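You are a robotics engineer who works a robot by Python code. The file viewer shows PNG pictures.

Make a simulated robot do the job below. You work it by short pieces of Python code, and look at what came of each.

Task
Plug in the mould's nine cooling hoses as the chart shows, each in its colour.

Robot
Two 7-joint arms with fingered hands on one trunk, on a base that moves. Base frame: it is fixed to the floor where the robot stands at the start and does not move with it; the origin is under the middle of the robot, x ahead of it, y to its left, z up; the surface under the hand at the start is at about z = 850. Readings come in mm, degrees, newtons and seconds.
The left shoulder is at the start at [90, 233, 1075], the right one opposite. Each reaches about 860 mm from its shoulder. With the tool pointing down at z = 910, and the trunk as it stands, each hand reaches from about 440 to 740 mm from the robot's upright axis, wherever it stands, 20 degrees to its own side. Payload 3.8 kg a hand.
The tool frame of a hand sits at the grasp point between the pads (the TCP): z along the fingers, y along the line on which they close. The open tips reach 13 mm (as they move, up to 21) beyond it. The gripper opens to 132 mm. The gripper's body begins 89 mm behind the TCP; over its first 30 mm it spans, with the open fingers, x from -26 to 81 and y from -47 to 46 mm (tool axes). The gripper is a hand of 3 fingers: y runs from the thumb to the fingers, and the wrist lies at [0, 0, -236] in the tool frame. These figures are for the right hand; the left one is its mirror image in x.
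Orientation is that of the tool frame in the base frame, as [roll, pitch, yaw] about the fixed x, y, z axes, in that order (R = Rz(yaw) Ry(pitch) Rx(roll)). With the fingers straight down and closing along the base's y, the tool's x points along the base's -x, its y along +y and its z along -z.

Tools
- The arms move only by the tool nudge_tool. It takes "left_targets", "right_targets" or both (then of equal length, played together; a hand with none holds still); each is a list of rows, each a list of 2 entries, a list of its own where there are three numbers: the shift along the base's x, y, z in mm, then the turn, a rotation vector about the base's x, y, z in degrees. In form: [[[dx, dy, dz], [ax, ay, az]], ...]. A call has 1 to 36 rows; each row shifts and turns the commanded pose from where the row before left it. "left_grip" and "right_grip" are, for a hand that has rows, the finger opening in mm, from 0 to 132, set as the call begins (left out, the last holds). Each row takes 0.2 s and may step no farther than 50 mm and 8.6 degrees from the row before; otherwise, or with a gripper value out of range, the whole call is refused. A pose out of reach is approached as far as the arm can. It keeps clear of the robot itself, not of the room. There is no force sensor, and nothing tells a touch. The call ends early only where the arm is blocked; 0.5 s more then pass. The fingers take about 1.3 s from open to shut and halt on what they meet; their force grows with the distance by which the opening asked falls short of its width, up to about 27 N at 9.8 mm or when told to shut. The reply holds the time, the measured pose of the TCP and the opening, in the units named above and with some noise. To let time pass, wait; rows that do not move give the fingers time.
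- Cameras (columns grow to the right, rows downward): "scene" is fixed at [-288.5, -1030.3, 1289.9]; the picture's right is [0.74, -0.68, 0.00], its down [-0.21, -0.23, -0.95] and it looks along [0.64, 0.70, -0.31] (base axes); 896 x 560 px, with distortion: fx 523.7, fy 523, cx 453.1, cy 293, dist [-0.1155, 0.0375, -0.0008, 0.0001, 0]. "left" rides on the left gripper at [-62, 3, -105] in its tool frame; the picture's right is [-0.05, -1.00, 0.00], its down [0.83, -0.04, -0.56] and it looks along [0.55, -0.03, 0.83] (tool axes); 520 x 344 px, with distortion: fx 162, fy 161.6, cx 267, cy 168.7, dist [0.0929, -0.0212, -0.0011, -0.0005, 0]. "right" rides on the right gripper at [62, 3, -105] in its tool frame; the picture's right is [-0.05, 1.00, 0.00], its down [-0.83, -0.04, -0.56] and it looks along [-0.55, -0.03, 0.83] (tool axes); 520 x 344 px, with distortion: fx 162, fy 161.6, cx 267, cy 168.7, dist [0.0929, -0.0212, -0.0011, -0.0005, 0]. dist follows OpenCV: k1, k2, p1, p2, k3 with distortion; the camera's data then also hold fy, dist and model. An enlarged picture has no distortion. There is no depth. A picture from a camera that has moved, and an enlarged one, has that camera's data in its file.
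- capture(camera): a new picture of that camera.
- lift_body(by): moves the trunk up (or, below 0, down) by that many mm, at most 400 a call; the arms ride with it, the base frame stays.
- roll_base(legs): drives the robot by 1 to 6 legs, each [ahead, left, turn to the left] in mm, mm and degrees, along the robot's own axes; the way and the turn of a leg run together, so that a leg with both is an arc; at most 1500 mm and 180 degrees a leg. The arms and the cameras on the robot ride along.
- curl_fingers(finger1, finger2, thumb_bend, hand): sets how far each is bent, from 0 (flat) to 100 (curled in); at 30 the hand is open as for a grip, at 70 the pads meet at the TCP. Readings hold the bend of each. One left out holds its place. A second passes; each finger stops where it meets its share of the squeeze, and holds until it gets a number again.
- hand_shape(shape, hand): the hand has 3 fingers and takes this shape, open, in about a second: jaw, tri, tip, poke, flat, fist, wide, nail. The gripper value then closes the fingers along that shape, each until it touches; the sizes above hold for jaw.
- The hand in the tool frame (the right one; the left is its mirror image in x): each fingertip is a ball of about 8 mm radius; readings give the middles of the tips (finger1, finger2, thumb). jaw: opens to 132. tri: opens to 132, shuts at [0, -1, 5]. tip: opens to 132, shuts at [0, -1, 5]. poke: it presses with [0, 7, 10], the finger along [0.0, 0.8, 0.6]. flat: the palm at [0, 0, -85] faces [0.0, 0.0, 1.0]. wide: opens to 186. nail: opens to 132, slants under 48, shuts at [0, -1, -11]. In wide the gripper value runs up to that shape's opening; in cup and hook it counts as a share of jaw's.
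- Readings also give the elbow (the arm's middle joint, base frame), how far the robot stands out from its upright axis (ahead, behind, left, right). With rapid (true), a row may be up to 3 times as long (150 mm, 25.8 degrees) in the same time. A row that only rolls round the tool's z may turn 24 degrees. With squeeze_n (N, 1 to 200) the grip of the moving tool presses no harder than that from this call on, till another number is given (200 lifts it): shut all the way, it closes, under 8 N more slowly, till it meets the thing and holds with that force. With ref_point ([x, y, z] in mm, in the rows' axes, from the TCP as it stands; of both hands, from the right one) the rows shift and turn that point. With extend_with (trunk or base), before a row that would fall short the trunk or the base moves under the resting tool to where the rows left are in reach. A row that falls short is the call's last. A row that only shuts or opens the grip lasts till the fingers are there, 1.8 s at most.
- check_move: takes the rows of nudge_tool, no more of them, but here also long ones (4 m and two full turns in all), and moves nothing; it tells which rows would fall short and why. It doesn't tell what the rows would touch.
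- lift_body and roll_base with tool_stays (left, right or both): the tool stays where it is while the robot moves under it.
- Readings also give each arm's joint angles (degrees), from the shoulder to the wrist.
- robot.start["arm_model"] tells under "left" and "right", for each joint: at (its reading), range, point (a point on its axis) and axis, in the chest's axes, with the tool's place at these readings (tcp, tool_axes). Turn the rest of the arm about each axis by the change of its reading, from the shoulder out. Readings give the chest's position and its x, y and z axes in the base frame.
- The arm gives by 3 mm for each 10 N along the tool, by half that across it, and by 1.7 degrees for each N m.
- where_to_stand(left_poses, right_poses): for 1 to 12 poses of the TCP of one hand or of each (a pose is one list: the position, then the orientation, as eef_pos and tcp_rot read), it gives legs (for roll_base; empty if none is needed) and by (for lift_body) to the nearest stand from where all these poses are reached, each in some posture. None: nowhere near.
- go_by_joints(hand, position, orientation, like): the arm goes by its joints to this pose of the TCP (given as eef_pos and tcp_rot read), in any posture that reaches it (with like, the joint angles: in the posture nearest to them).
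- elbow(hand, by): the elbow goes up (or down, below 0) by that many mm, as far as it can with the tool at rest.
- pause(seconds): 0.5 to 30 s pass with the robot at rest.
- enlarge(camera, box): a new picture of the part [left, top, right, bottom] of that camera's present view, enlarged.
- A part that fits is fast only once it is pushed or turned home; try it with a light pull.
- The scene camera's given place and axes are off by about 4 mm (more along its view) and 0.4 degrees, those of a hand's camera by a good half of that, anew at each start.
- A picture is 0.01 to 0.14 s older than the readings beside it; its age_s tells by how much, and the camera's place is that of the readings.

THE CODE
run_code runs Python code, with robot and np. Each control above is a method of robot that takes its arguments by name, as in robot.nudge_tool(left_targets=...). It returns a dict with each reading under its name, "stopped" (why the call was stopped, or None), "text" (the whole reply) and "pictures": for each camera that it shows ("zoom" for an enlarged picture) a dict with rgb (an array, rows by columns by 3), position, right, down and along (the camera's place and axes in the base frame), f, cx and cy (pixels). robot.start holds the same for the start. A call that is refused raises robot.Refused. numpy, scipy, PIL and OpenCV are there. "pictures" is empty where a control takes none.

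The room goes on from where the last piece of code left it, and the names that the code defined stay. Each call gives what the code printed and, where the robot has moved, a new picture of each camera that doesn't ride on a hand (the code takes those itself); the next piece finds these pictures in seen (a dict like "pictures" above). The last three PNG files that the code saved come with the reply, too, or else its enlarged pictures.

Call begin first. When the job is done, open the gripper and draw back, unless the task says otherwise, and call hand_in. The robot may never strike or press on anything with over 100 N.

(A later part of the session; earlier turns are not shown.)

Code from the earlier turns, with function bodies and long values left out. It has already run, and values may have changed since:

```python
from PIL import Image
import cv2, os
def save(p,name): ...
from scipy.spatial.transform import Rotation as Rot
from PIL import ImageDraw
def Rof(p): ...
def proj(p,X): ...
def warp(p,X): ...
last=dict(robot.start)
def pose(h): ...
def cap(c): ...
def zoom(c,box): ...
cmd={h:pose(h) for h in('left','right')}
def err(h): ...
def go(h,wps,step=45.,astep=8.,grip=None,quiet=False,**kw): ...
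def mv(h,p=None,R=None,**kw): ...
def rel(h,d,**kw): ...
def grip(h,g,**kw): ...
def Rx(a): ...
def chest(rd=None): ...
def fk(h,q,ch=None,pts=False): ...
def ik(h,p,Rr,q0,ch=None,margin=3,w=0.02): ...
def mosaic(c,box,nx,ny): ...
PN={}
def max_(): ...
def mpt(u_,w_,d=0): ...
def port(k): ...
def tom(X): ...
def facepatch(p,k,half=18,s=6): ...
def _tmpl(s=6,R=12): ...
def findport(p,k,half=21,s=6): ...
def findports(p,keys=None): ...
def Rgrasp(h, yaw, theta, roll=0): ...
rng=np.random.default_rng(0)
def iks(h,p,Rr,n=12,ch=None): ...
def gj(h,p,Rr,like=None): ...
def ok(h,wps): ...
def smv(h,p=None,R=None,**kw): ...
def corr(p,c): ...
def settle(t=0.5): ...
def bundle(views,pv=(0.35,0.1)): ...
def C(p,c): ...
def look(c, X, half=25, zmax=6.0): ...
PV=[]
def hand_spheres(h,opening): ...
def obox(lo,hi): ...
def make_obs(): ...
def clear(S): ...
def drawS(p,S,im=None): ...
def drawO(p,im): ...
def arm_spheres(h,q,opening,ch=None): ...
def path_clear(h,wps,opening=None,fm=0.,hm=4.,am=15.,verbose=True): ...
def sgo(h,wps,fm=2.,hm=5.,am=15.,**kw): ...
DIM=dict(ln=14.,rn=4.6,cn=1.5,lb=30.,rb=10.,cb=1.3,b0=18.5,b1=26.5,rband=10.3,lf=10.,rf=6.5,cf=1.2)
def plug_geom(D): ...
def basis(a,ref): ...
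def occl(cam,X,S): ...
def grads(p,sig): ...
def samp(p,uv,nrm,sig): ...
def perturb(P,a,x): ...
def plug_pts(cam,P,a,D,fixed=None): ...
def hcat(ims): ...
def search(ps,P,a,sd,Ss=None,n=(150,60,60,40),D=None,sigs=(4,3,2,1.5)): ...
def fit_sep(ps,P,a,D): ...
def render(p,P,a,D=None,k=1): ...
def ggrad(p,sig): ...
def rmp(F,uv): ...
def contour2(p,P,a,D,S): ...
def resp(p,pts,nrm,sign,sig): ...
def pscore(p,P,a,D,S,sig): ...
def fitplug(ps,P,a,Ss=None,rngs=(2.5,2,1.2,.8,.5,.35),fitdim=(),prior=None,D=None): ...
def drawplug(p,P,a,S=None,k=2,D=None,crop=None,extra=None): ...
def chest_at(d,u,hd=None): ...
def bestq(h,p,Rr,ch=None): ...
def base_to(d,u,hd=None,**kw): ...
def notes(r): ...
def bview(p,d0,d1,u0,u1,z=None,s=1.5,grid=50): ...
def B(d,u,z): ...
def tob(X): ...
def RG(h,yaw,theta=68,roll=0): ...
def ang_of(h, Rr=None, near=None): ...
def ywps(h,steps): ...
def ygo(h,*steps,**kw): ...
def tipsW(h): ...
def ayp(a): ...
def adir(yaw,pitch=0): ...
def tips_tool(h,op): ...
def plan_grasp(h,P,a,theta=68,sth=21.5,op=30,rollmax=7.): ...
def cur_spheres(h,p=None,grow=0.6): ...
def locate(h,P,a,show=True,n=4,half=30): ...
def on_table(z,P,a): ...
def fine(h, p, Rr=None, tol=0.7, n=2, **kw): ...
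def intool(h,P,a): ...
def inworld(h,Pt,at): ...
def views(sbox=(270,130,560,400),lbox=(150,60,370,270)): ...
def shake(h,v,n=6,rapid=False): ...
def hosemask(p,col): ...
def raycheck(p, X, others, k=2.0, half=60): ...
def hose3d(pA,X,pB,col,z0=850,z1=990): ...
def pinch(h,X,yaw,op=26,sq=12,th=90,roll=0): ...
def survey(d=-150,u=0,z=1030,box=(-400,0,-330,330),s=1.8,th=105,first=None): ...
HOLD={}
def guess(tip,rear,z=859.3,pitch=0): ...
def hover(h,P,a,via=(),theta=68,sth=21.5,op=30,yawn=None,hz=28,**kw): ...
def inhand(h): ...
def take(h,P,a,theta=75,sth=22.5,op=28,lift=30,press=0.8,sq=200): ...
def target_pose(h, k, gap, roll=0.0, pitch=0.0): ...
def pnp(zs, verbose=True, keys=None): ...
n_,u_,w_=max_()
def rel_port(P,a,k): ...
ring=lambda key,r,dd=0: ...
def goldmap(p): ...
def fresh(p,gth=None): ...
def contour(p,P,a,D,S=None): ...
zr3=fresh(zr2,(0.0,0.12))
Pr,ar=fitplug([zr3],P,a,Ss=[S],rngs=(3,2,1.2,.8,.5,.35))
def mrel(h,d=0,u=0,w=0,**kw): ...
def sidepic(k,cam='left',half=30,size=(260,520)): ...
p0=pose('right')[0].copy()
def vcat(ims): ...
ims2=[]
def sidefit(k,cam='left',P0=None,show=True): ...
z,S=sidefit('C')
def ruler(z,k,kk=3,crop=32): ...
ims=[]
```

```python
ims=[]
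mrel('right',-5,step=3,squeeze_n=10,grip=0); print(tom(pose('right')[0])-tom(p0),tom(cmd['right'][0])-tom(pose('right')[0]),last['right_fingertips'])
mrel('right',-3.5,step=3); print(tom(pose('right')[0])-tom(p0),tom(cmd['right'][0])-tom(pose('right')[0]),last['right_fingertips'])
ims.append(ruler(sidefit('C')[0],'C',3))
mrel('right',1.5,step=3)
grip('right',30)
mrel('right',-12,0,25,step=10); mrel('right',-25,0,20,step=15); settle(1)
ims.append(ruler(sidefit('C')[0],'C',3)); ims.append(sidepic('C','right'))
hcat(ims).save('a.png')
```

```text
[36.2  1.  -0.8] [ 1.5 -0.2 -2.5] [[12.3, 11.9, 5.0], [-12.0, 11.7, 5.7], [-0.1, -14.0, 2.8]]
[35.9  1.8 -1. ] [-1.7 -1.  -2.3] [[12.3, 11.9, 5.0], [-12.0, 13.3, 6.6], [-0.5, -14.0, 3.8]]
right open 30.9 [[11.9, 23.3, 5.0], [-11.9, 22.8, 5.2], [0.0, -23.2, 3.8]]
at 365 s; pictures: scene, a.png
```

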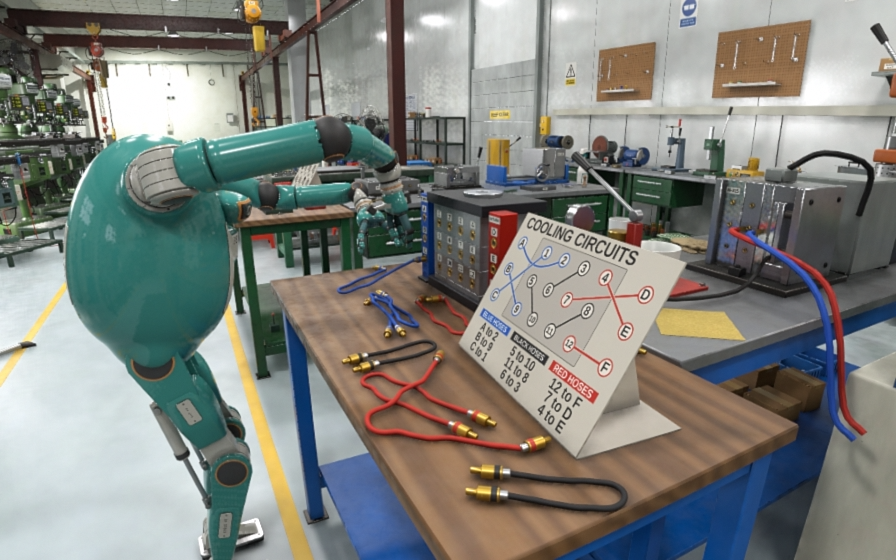

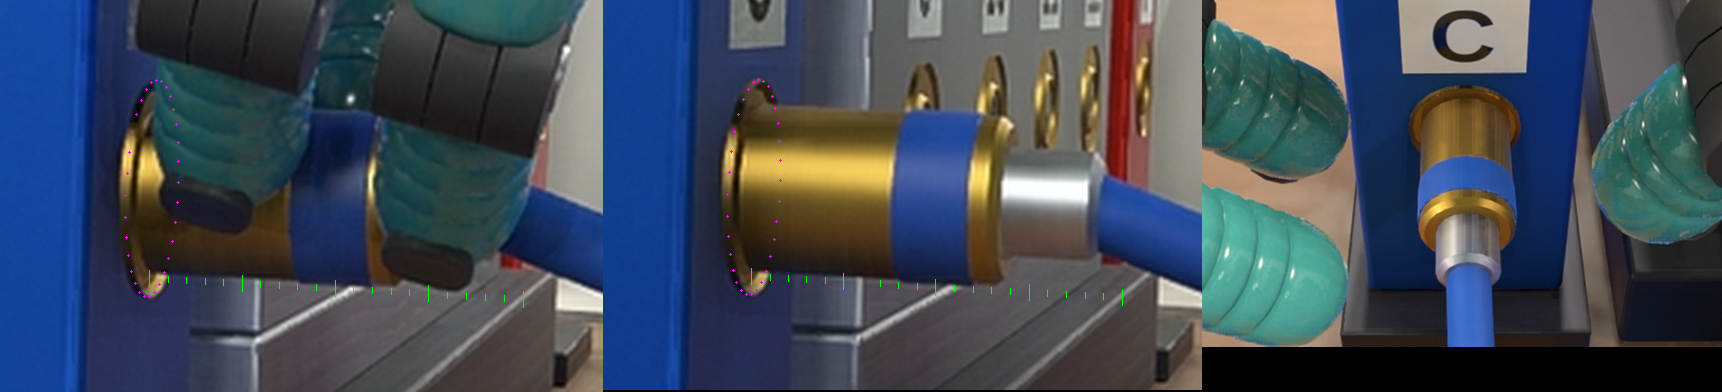

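```python
_resp=resp
def resp(p,pts,nrm,sign,sig):
    if p.get('generic'):
        a,b=samp(p,pts,nrm,sig); return np.clip(a-0.7*b,0,None)
    return _resp(p,pts,nrm,sign,sig)
def refine(z,P,a,S):
    q=dict(z); q['generic']=True; return fitplug([q],P,a,Ss=[S],rngs=(1.1,.8,.5,.35))
Pq,aq=refine(zr3,Pr,ar,S); print('earlier in-hand',rel_port(Pq,aq,'C'))
z=look('right',port('C')-15*n_,30); z['rings']=True; S2=cur_spheres('right'); ims=[drawplug(zr3,Pq,aq,S,k=1.5,crop=30).rotate(180)]
for gth in[(0.09,0.21),(0.0,0.12)]:
    q=fresh(z,gth); P2,a2=fitplug([q],port('C'),n_,Ss=[S2]); print(gth,rel_port(P2,a2,'C')); P2,a2=refine(q,P2,a2,S2); print('  ref',rel_port(P2,a2,'C'))
ims.append(drawplug(q,P2,a2,S2,k=1.5,crop=30,extra=ring('C',11.5)).rotate(180))
for p in PV:
    P2,a2=fitplug([fresh(p)],np.array([432.4,-187.4,858.7]),adir(-81.5,-11)); print(P2,refine(fresh(p),P2,a2,None)[0])
hcat(ims).save('a.png')
```

```text
earlier in-hand (array([-19.9,  -0.4,   1.8]), array([-0.3,  0.3]))
(0.09, 0.21) (array([10.5,  0.1,  5.9]), array([0.6, 6.3]))
  ref (array([10.3,  0.1,  4.2]), array([0.6, 3.6]))
(0.0, 0.12) (array([11.1,  0.2,  5.4]), array([0.5, 6.6]))
  ref (array([10.3,  0.1,  4.2]), array([0.6, 3.6]))
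[ 433.6 -187.6  857.2] [ 433.5 -187.6  857.2]
[ 432.3 -189.2  857.7] [ 432.3 -189.   858. ]
at 365 s; pictures: a.png
```

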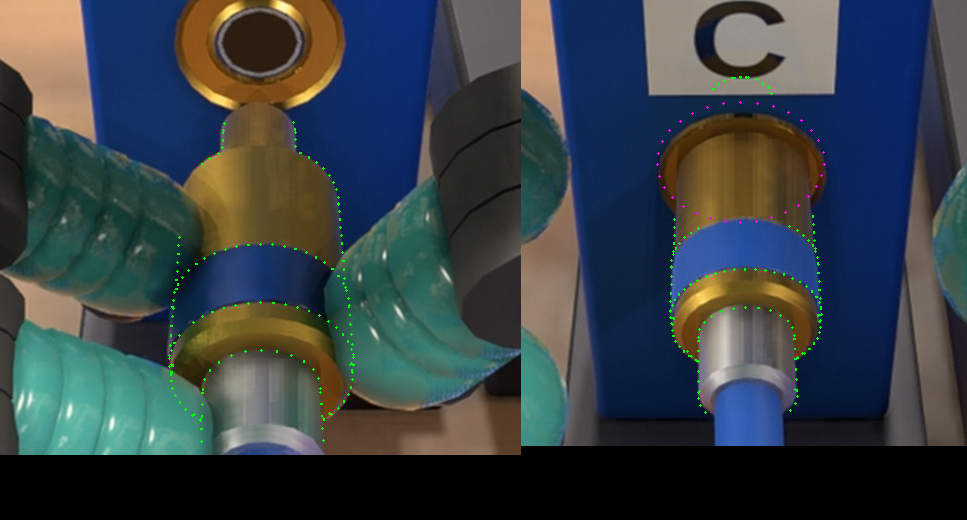

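```python
TIPZ=860.3
def take(h,P,a,theta=78,sth=23,op=28,lift=25,press=1.6,sq=10,rollmax=4):
    zo,pg,ang=plan_grasp(h,P,a,theta,sth,op,rollmax); Rr=RG(h,*ang)
    if not (ok(h,[(pg+[0,0,10],Rr),(pg,Rr)]) and path_clear(h,[(pg+[0,0,10],Rr),(pg,Rr)],op,-1.5,3,8)): return None
    mv(h,pg+[0,0,14],Rr,step=15,grip=op,quiet=True); mv(h,pg+[0,0,7],step=5,quiet=True)
    e=np.clip(err(h)[0],-3,3)
    mv(h,pg-e-[0,0,press*(zo>0)],step=4,quiet=True)
    e=pose(h)[0]-pg
    print('zo',round(zo,1),'ang',np.array(ang),'at',e,'cmd',cmd[h][0]-pg,'tips z',tipsW(h)[:,2])
    if e[2]>2.6 or np.abs(e[:2]).max()>3.5:
        print('NOT DOWN'); return Image.fromarray(look(h,P-15*a,35)['rgb']).rotate(180)
    return closeup(h,P,a,sq,lift)
def closeup(h,P,a,sq=10,lift=25):
    p,Rr=pose(h); HOLD[h]=((P-p)@Rr,a@Rr)
    grip(h,0,squeeze_n=sq)
    rel(h,[0,0,8],step=4,quiet=True); rel(h,[0,0,lift-8],step=8,quiet=True); settle(); print('lifted',last[h+'_opening'],last[h+'_fingertips'])
    if last[h+'_opening']<5: print('LOST'); return Image.fromarray(look(h,P-15*a,35)['rgb']).rotate(180)
    return inhand(h)
def hover(h,P,a,via=(),theta=78,sth=23,op=28,yawn=None,hz=28,**kw):
    zo,pg,ang=plan_grasp(h,P,a,theta,sth,op,4); ang=list(ang)
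    if yawn is not None: ang[0]+=360*np.round((yawn-ang[0])/360)
    if not ygo(h,*via,(pg+[0,0,70],ang),(pg+[0,0,hz],ang),grip=op,quiet=True,squeeze_n=200,**kw): return None
    settle(); P,a,im,z=locate(h,P,a); P2,t=on_table(z,P,a); print('on table',tob(P2),round(t,4),'q',last[h+'_joint angles'])
    if not -0.045<t<0.01:
        print('NOT ON TABLE?'); P2=P-0.02*(P-z['position'])
    return P2,a,im
def face_shift(z0,z1,k):
    # shift of the face (label and top of the ring) from picture z0 to z1, in mm along u,w
    s=6
    def patch(z,m):
        U,W=np.meshgrid(PN[k][0]+np.arange(-(12+m)*s,(12+m)*s+1)/s,PN[k][1]+np.arange((24+m)*s,(3-m)*s-1,-1)/s)
        return cv2.GaussianBlur(warp(z,mpt(U,W,0*U)),(0,0),1.2).astype(np.float32)
    r=cv2.matchTemplate(patch(z1,4),patch(z0,0),cv2.TM_CCOEFF_NORMED); j,i=np.unravel_index(r.argmax(),r.shape)
    return np.array([(i-4*s)/s,-(j-4*s)/s]),r.max()
def shifted(z,duw):
    q=fresh(z); q['position']=z['position']-duw[0]*u_-duw[1]*w_; return q
INS={}
def measure(h,k):
    P,a=inworld(h,*HOLD[h]); z=look(h,(P-12*a+port(k)+12*w_)/2,40); r=findport(z,k)
    if r is None: print('port not found'); return None,None,z,Image.fromarray(z['rgb']).rotate(180)
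    S=cur_spheres(h); zp=look(h,P-10*a,25); zp=fresh(zp,(0.0,0.13)); zp['rings']=True
    best=None
    for i in range(3):
        x=rng.normal(size=5)*[1,1,1,3,3]*(i>0); P2,a2=fitplug([zp],*perturb(P,a,x),Ss=[S],rngs=(3,2,1.2,.8)); P2,a2=refine(zp,P2,a2,S); sc=pscore(zp,P2,a2,DIM,S,1.)
        if best is None or sc>best[0]: best=(sc,P2,a2)
    sc,P,a=best; p,Rr=pose(h); HOLD[h]=((P-p)@Rr,a@Rr)
    off=r[1][0]*u_+r[1][1]*w_; t,an=rel_port(P-off,a,k)
    Rc=Rof(z); INS.update(z=shifted(z,r[1]),Pc=Rc@(P-z['position']),ac=Rc@a)
    print('tip',t,'ang',an,'port off',r[1],'score',round(sc,3),'theta',round(np.degrees(np.arccos(HOLD[h][1][2])),1),'s',-(np.array(last[h+'_fingertips'])-HOLD[h][0])@HOLD[h][1])
    return t,a,z,drawplug(zp,P,a,S,k=1.2).rotate(180)
def track(h,k):
    z=look(h,port(k)+4*w_-5*n_,36); sh,sc=face_shift(INS['z'],z,k); z2=shifted(z,sh); Rc=Rof(z2)
    P=z2['position']+INS['Pc']@Rc; a=INS['ac']@Rc; t,an=rel_port(P,a,k); print('track tip',t,'ang',an,'match',round(float(sc),2))
    return t,sc,z2
def aim(h,t,a,gap,**kw):
    # turn the plug onto the port's axis about its tip and put the tip gap mm before the face
    v=np.cross(a,n_); dR=Rot.from_rotvec(v).as_matrix(); P,a0=inworld(h,*HOLD[h]); tip=P+14*a0; p=pose(h)[0]
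    dp=(tip+dR@(p-tip))-p+(-gap-t[0])*n_-t[1]*u_-t[2]*w_
    return mv(h,cmd[h][0]+dp,dR@cmd[h][1],quiet=True,step=8,**kw)
def approach(h,k,via=(),roll=0,up=25,back=35):
    p1,R1=target_pose(h,k,28,roll); pe,_=target_pose(h,k,-12,roll)
    wps=ywps(h,list(via)+[(p1-back*n_+up*w_,tuple(ang_of(h,R1,near=0)))])+[(p1,R1)]
    if not (ok(h,wps+[(pe+8*n_,R1)]) and path_clear(h,wps,None,2,5,12)): return None
    go(h,wps,step=22,astep=6,quiet=True); settle(); print('q',last[h+'_joint angles'],last[h+'_opening'])
    t,a,z,im=measure(h,k)
    if t is None: return im
    aim(h,t,a,20); settle()
    t,a,z,im2=measure(h,k); INS['t']=t; INS['a']=a
    return hcat([im,im2,Image.fromarray(z['rgb']).rotate(180)])
ygo('left',(B(-110,-480,1000),(-85,50)),quiet=True)
Rm_=survey(-170,-60,1030,box=(-380,0,-360,260),s=2,first=[(B(-120,-170,1010),None)])
```

```text
right open 124.4 [[12.9, 70.3, 4.5], [-12.0, 69.8, 5.2], [0.3, -70.9, 3.9]]
at 370 s; pictures: scene, a.png
```

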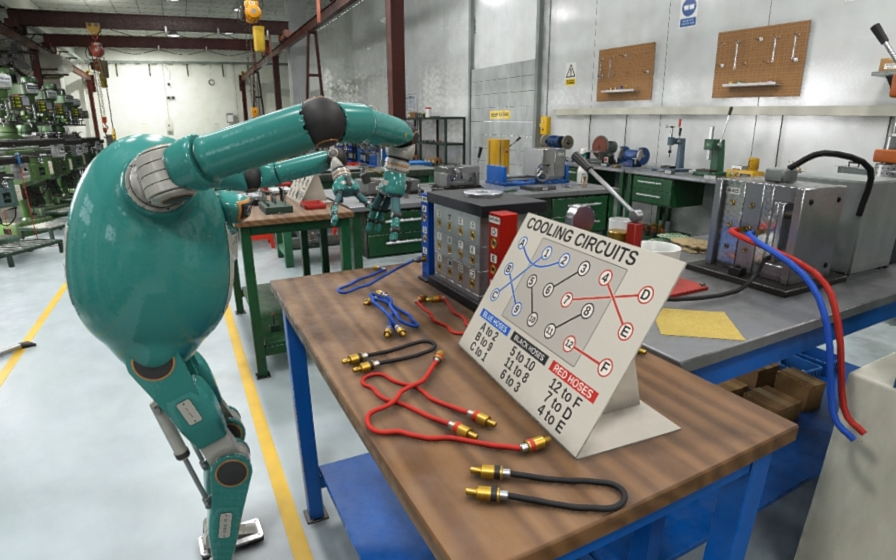

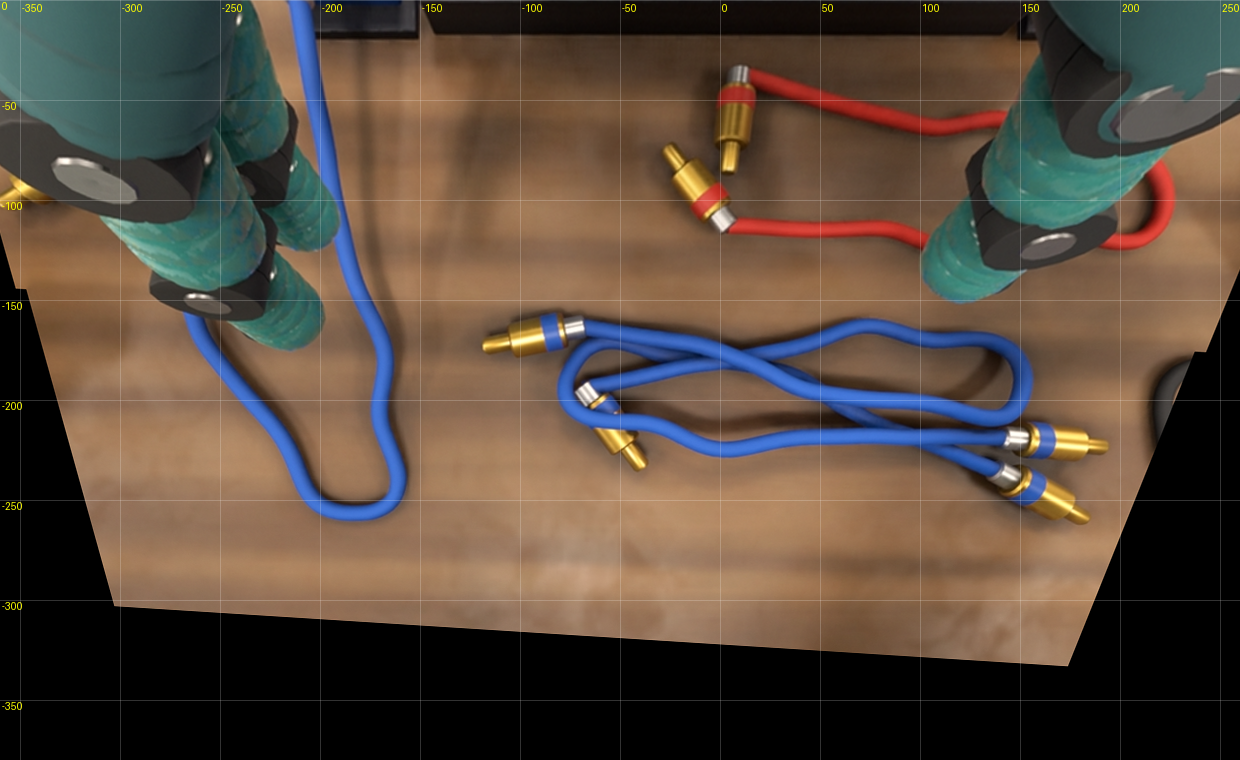

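```python
Sq=C(zoom('scene',[340,270,450,345]),'scene')
cs=hose3d(Rm_,B(-169,105,859),Sq,'blue',850,900)
cs2=hose3d(Rm_,B(-163,73,859),Sq,'blue',850,900)
save(Sq,'b.png')
```

```text
cand [-169.1  104.6  859.8] width 18.5
cand [-162.6   74.3  856.2] width 10.5
at 370 s; pictures: b.png
```

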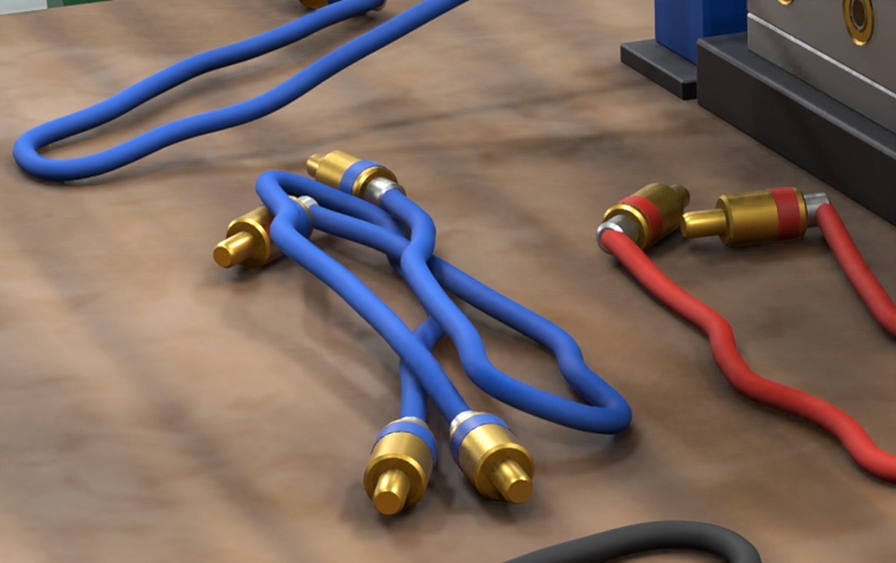

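```python
Lq=look('left',B(-185,20,870),70)
for X in[B(-173,-10,859),B(-186,20,859),B(-200,70,859)]:
    hose3d(Rm_,X,Sq,'blue',850,900)
im,pts=raycheck(Rm_,B(-183,15,859),[Lq,Sq],half=45); im.save('a.png'); print([tob(x) for x in pts[:5]])
```

```text
cand [-173.5  -10.8  863.5] width 27.0
cand [-186.3   18.3  865. ] width 19.0
cand [-187.5   12.5  884.8] width 10.5
cand [-199.9   73.4  851.8] width 3.5
cand [-200.    68.7  861.8] width 7.5
cand [-200.2   60.5  879.5] width 22.0
cand [-200.3   53.1  895.5] width 8.0
[array([-182.4,   17.4,  850. ]), array([-183.1,   14.7,  860. ]), array([-183.7,   12. ,  870. ]), array([-184.4,    9.3,  880. ]), array([-185.1,    6.6,  890. ])]
at 370 s; pictures: a.png
```

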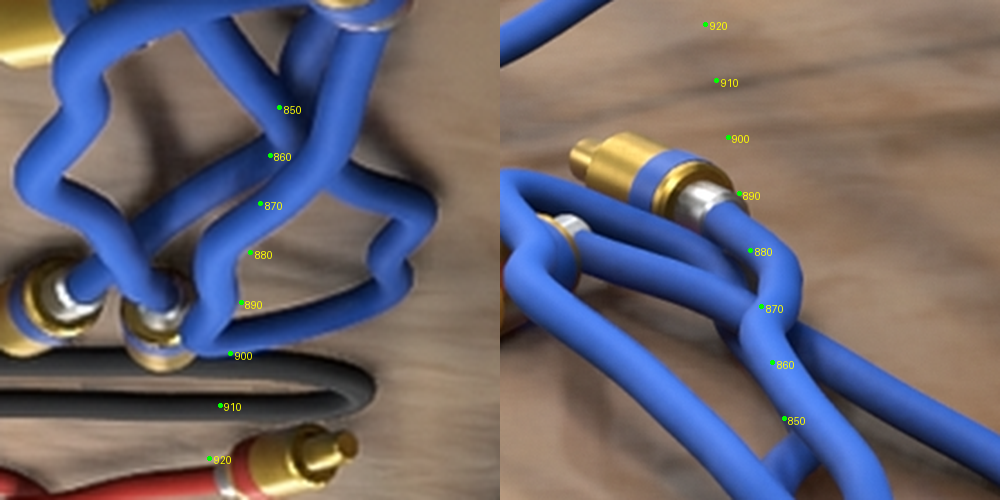

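```python
im=pinch('right',B(-185.5,17,868.5),-114,op=24); im.save('a.png')
save(zoom('scene',[320,250,460,350]),'b.png')
```

```text
right open 0.1 [[13.1, 10.5, 6.6], [-12.6, 13.2, 6.0], [-0.7, -9.8, 5.6]]
at 379 s; pictures: scene, a.png, b.png
```

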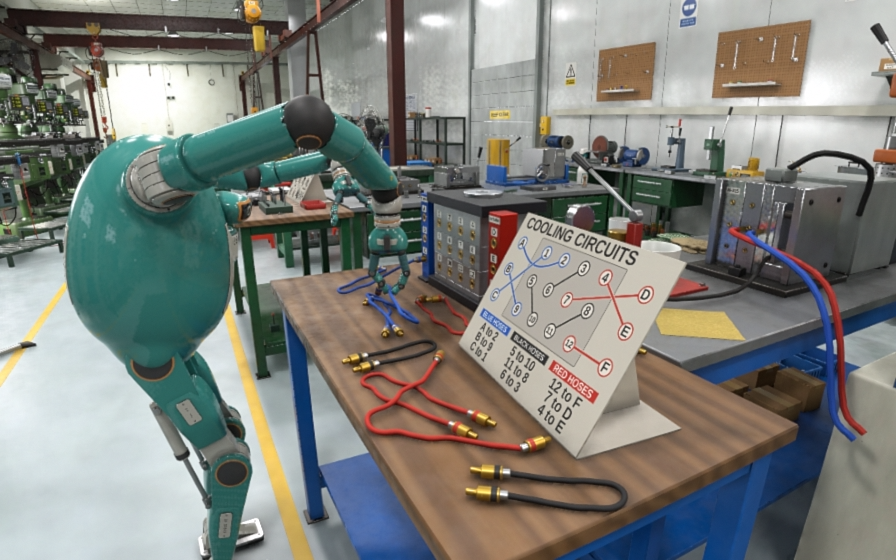

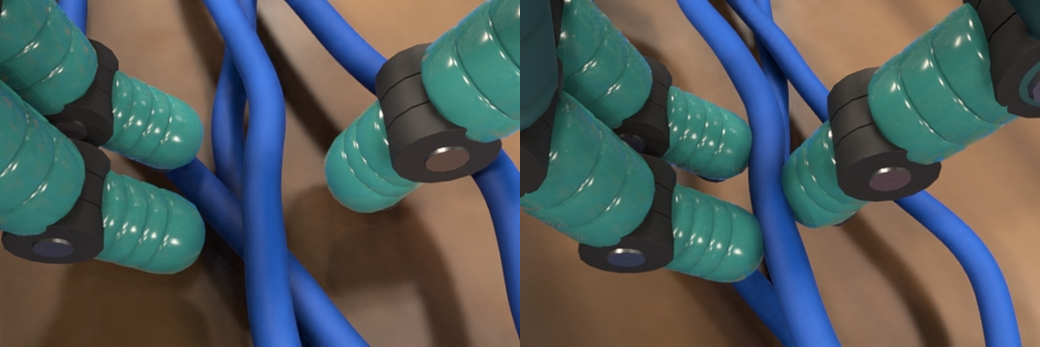

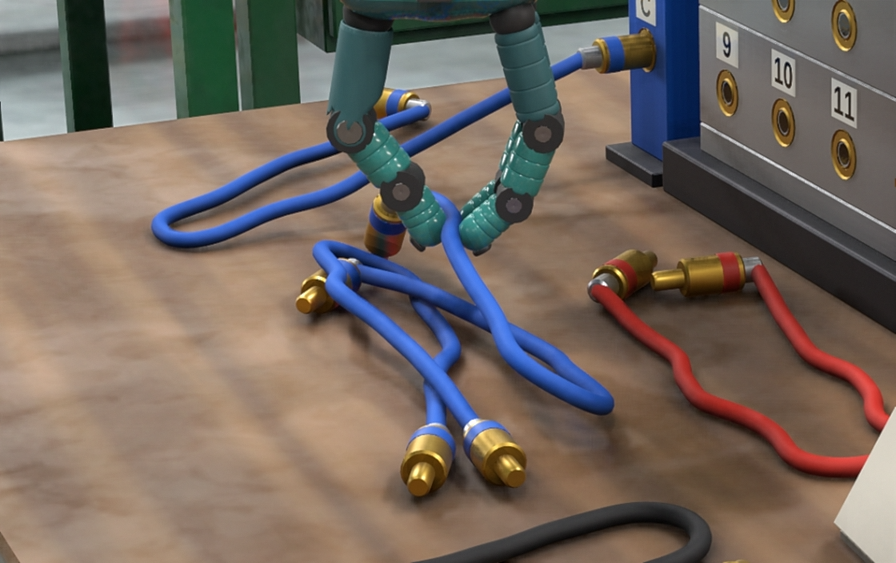

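```python
ims=[]
for d_,uu,zz,th in[(-180,20,1050,90),(-170,0,1180,85),(-170,-20,1290,70)]:
    ygo('right',(B(d_,uu,zz),(-95,th)),step=15,quiet=True)
    ims.append(Image.fromarray(zoom('scene',[280,110,500,350])['rgb'][:,200:750]))
hcat(ims).save('a.png')
```

```text
at 391 s; pictures: scene, a.png
```

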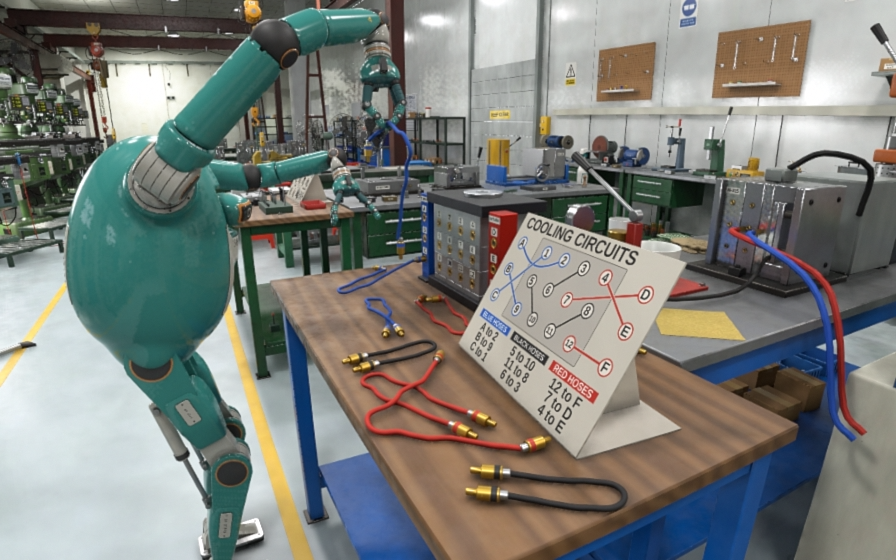

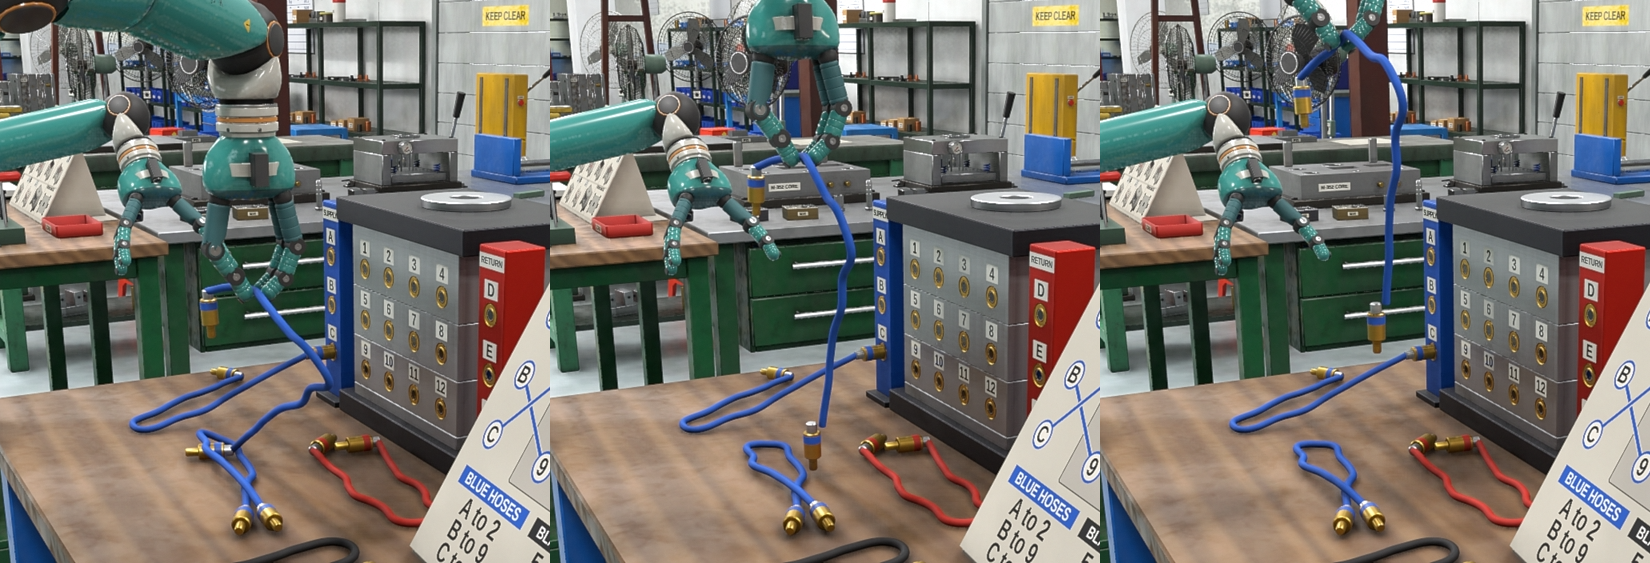

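```python
settle(3)
ims=[]
for i in range(2):
    ims.append(Image.fromarray(zoom('scene',[360,190,450,280])['rgb'][:,200:700])); settle(0.7)
hcat(ims).save('a.png')
```

```text
at 399 s; pictures: scene, a.png
```

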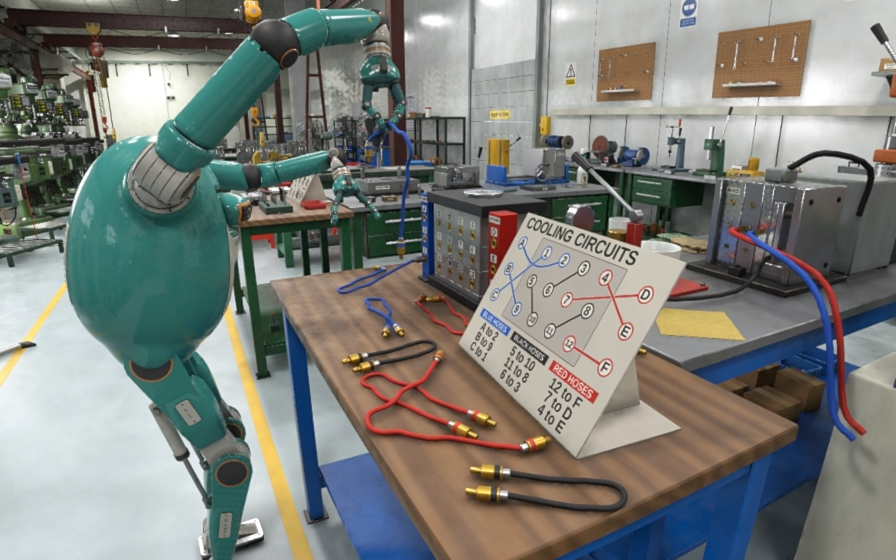

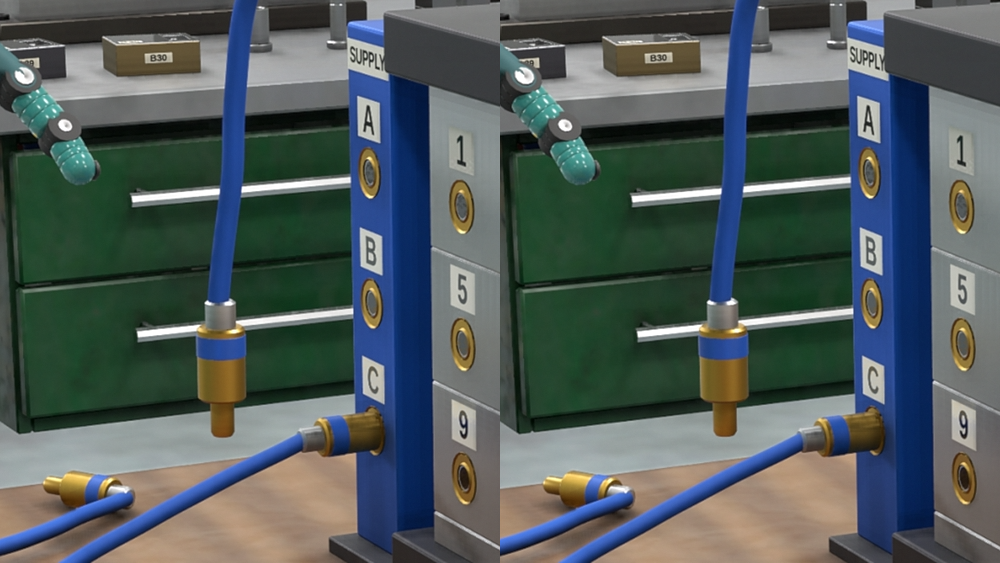

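```python
ygo('right',(B(-250,20,1250),(-90,75)),(B(-325,60,1215),(-90,85)),step=15)
settle(1.5)
Sq=C(zoom('scene',[270,150,470,380]),'scene'); Rq=C(cap('right'),'right')
hcat([Image.fromarray(Sq['rgb']),Image.fromarray(Rq['rgb']).rotate(180).resize((850,562))]).save('a.png')
```

```text
right [ 257.7  -55.  1216.4] [-179.8    5.5   74.9] e [-0.4 -2.   1.4] [-0.4  0.3 -0.2] open 0.1 q [150.0, 88.6, -112.8, 111.2, 124.3, -101.9, 45.4]
at 406 s; pictures: scene, a.png
```

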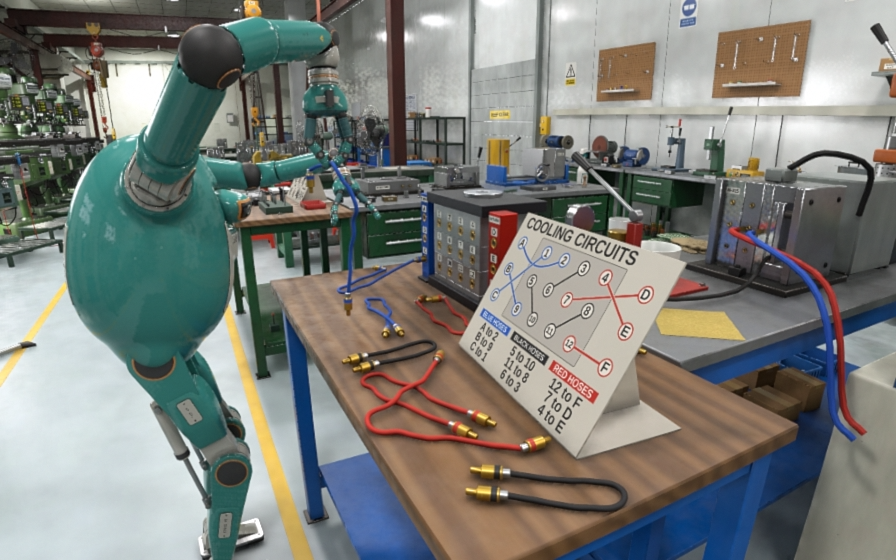

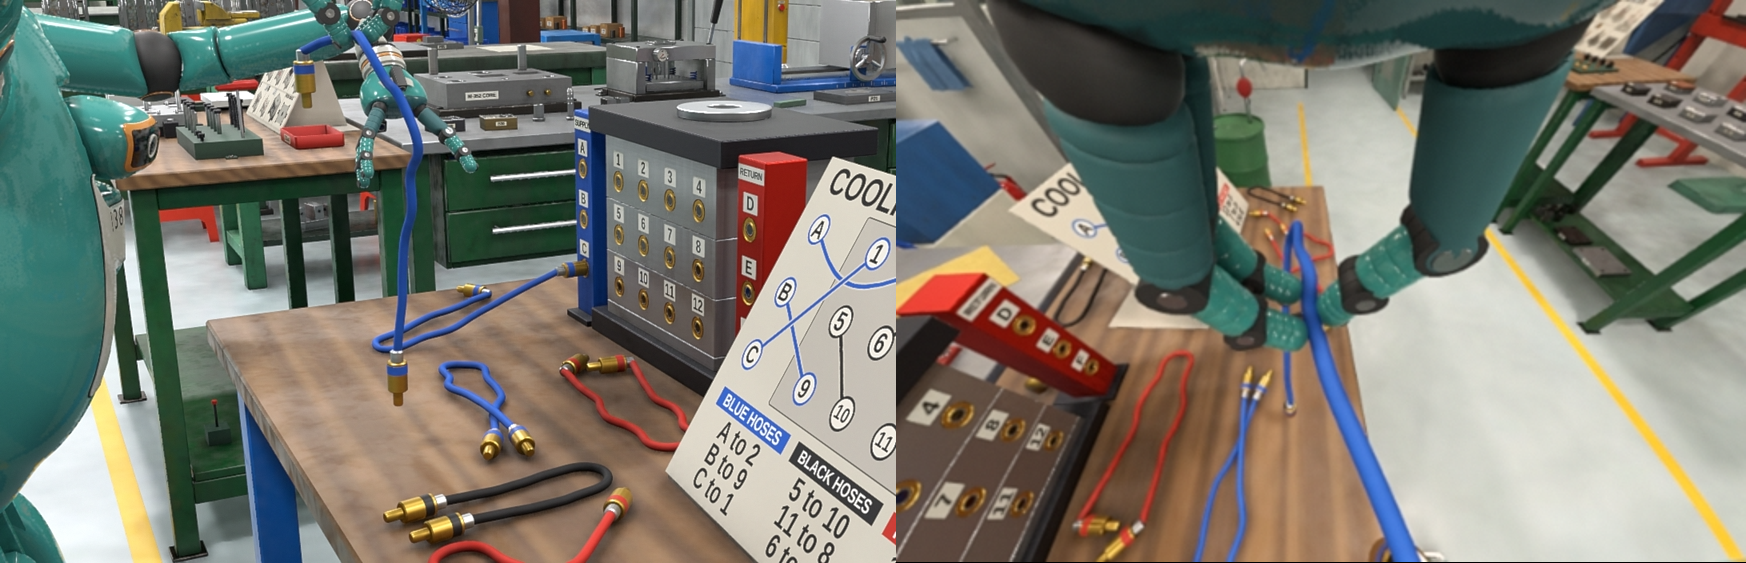

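```python
ygo('right',(B(-335,60,1175),None),(B(-330,-40,1080),(-90,90)),(B(-325,-130,960),None),(B(-325,-175,890),None),step=15)
Sq=C(zoom('scene',[260,220,440,380]),'scene'); Lq=C(cap('left'),'left')
hcat([Image.fromarray(Sq['rgb']),Image.fromarray(Lq['rgb']).rotate(180).resize((850,562))]).save('a.png')
```

```text
right [315.9 171.4 892.1] [-179.6   -0.2   75.2] e [-2.7 -2.7  2.1] [0.3 0.3 0.1] open 0.2 q [121.7, 42.3, -118.8, 123.7, 96.9, -46.6, 94.2]
at 415 s; pictures: scene, a.png
```

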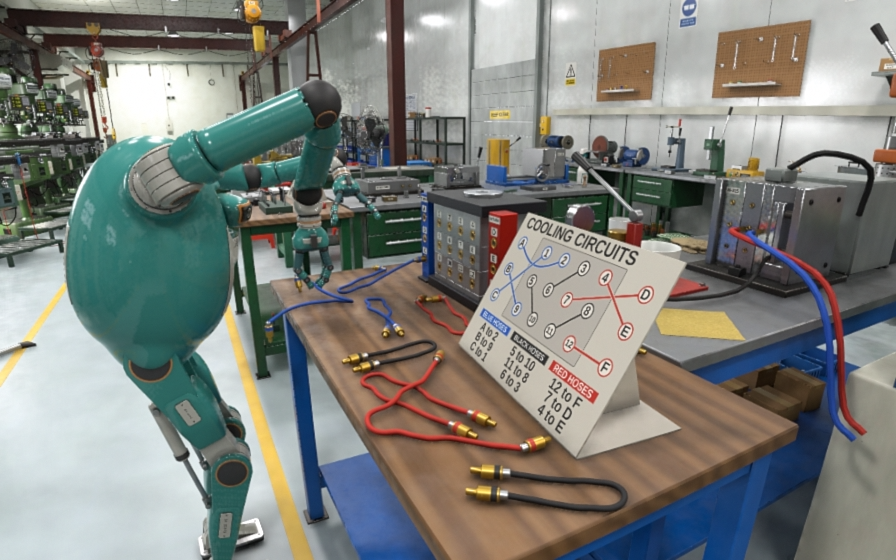

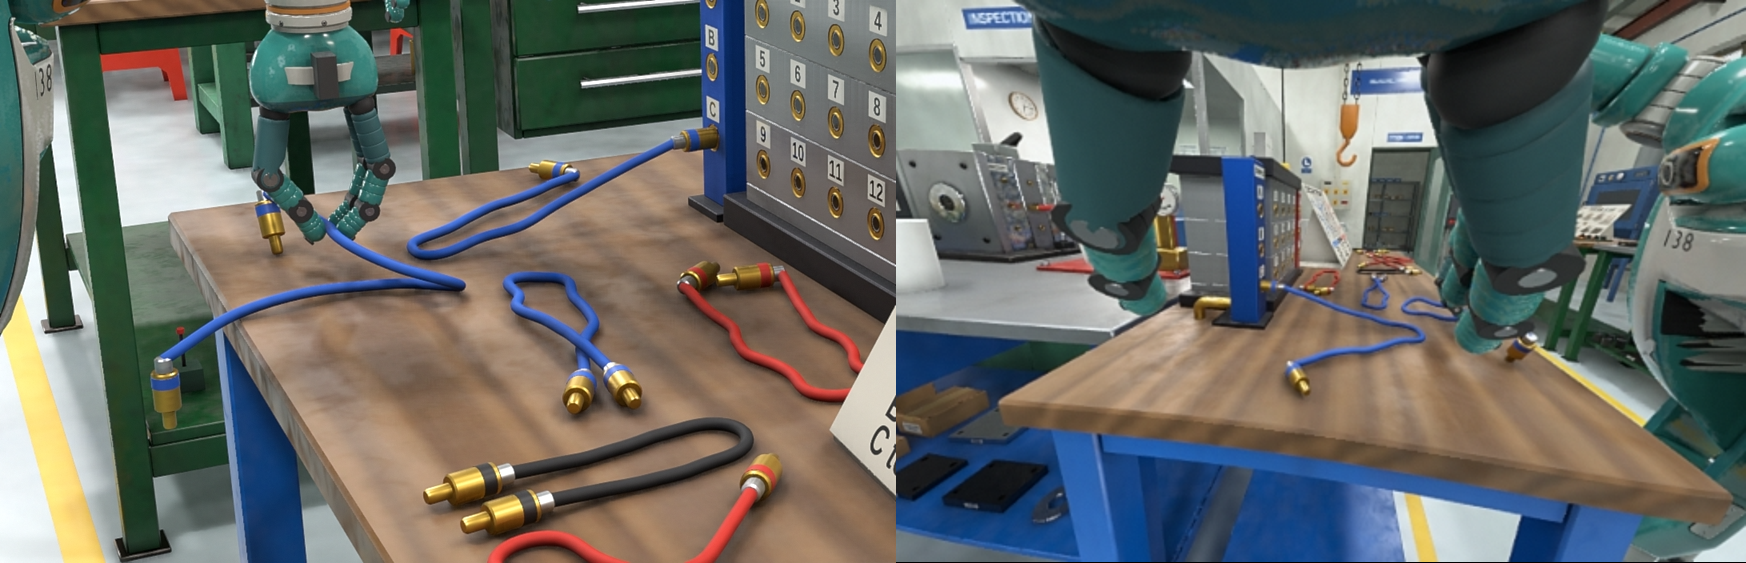

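```python
ygo('right',(B(-325,-130,1050),None),(B(-290,-120,1210),None),step=18,quiet=True)
ygo('right',(B(-300,-130,1210),(0,85)),(B(-330,-130,1210),(90,85)),step=18,astep=6)
settle(2)
Sq=C(zoom('scene',[250,150,450,380]),'scene'); Rq=C(cap('right'),'right')
hcat([Image.fromarray(Sq['rgb']),Image.fromarray(Rq['rgb']).rotate(180).resize((850,562))]).save('a.png')
```

```text
right [ 300.4  130.3 1210.1] [-179.6    5.5 -104.7] e [-1.8 -1.6  0.1] [ 0.4 -0.5  0.2] open 0.1 q [122.6, 68.5, -67.7, 113.1, 128.4, -97.3, -102.5]
at 432 s; pictures: scene, a.png
```

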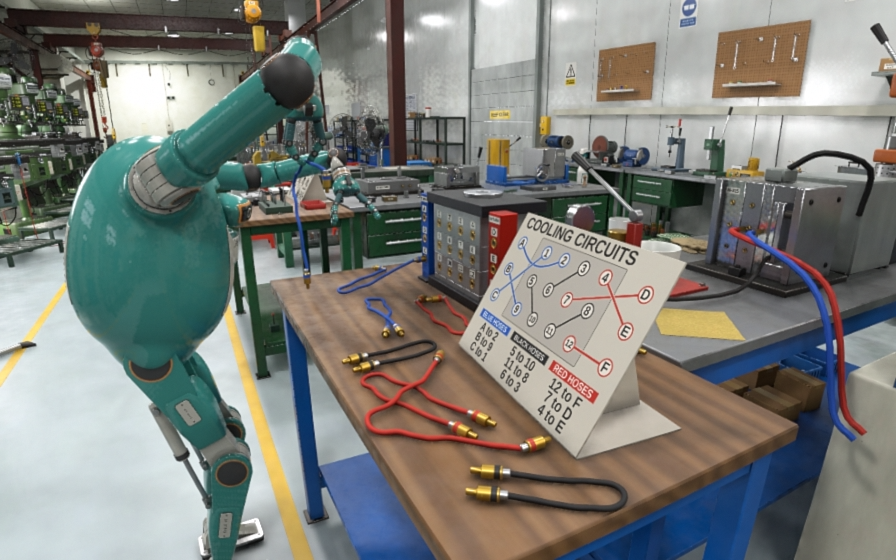

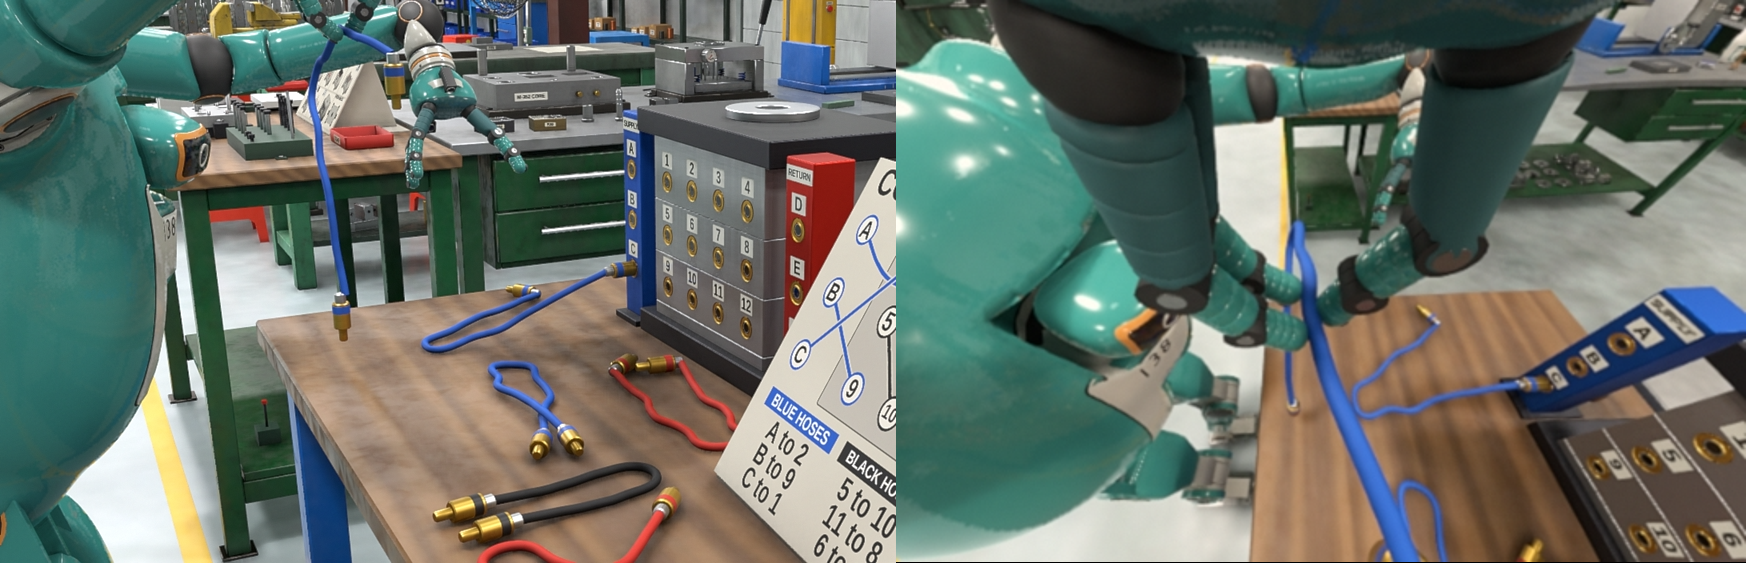

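```python
ims=[]
for d_,uu,zz in[(-300,-130,1160),(-310,-140,1080),(-320,-160,990)]:
    ygo('right',(B(d_,uu,zz),(90,90)),step=12,quiet=True)
    ims.append(Image.fromarray(zoom('scene',[260,200,420,350])['rgb'][:,150:750]))
hcat(ims).save('a.png')
```

```text
at 444 s; pictures: scene, a.png
```

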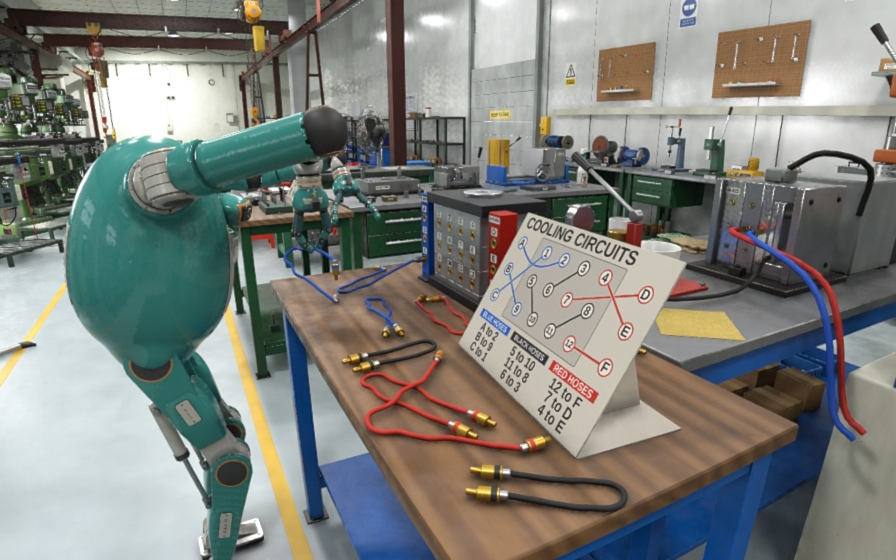

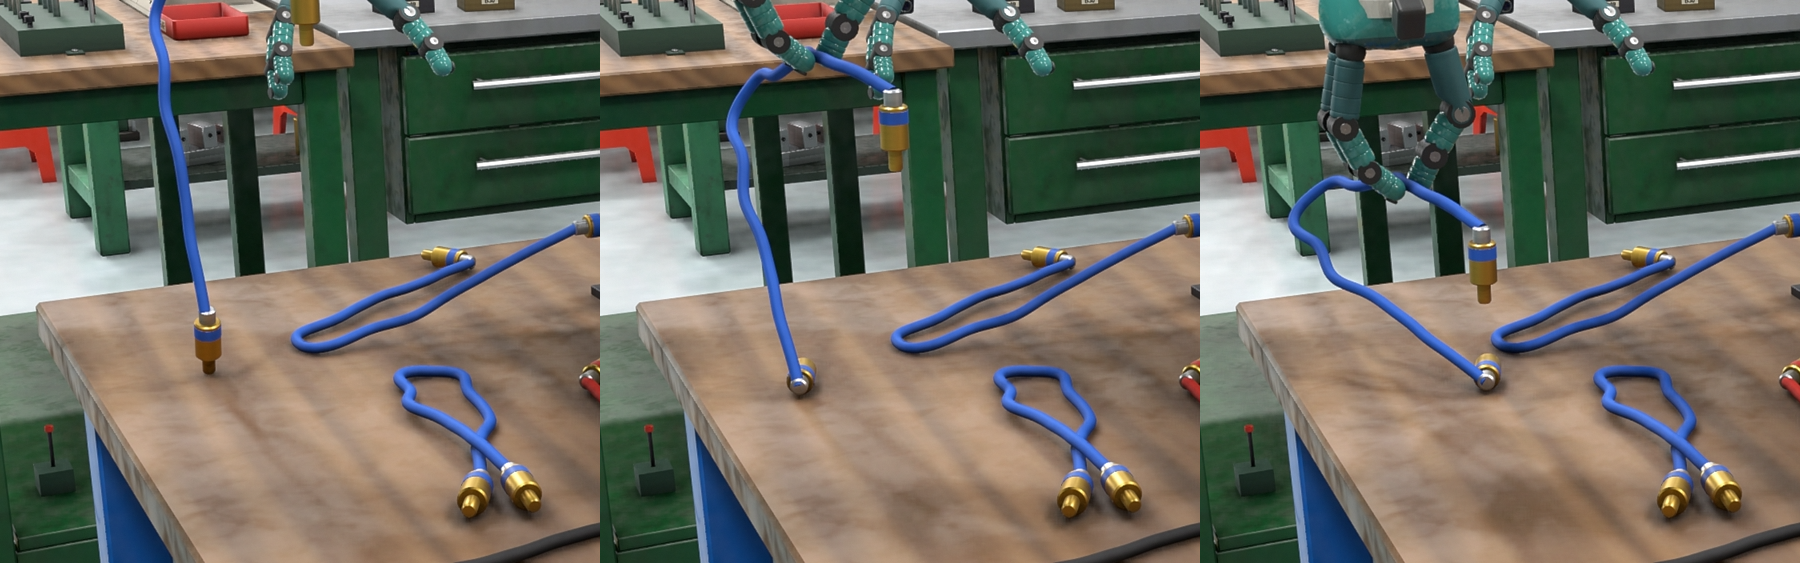

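```python
ygo('right',(B(-325,-190,930),None),(B(-330,-220,882),None),step=10,quiet=True)
grip('right',30,squeeze_n=200)
Rm_=survey(-230,-80,1050,box=(-420,0,-420,260),s=1.8,first=[(B(-330,-220,970),None),(B(-280,-150,1030),(40,95))])
```

```text
right open 32.0 [[12.0, 22.7, 4.6], [-12.3, 22.9, 5.4], [-0.1, -24.6, 4.4]]
right open 125.1 [[10.8, 70.9, 4.6], [-11.9, 69.3, 5.5], [-0.4, -71.7, 4.0]]
at 454 s; pictures: scene, a.png
```

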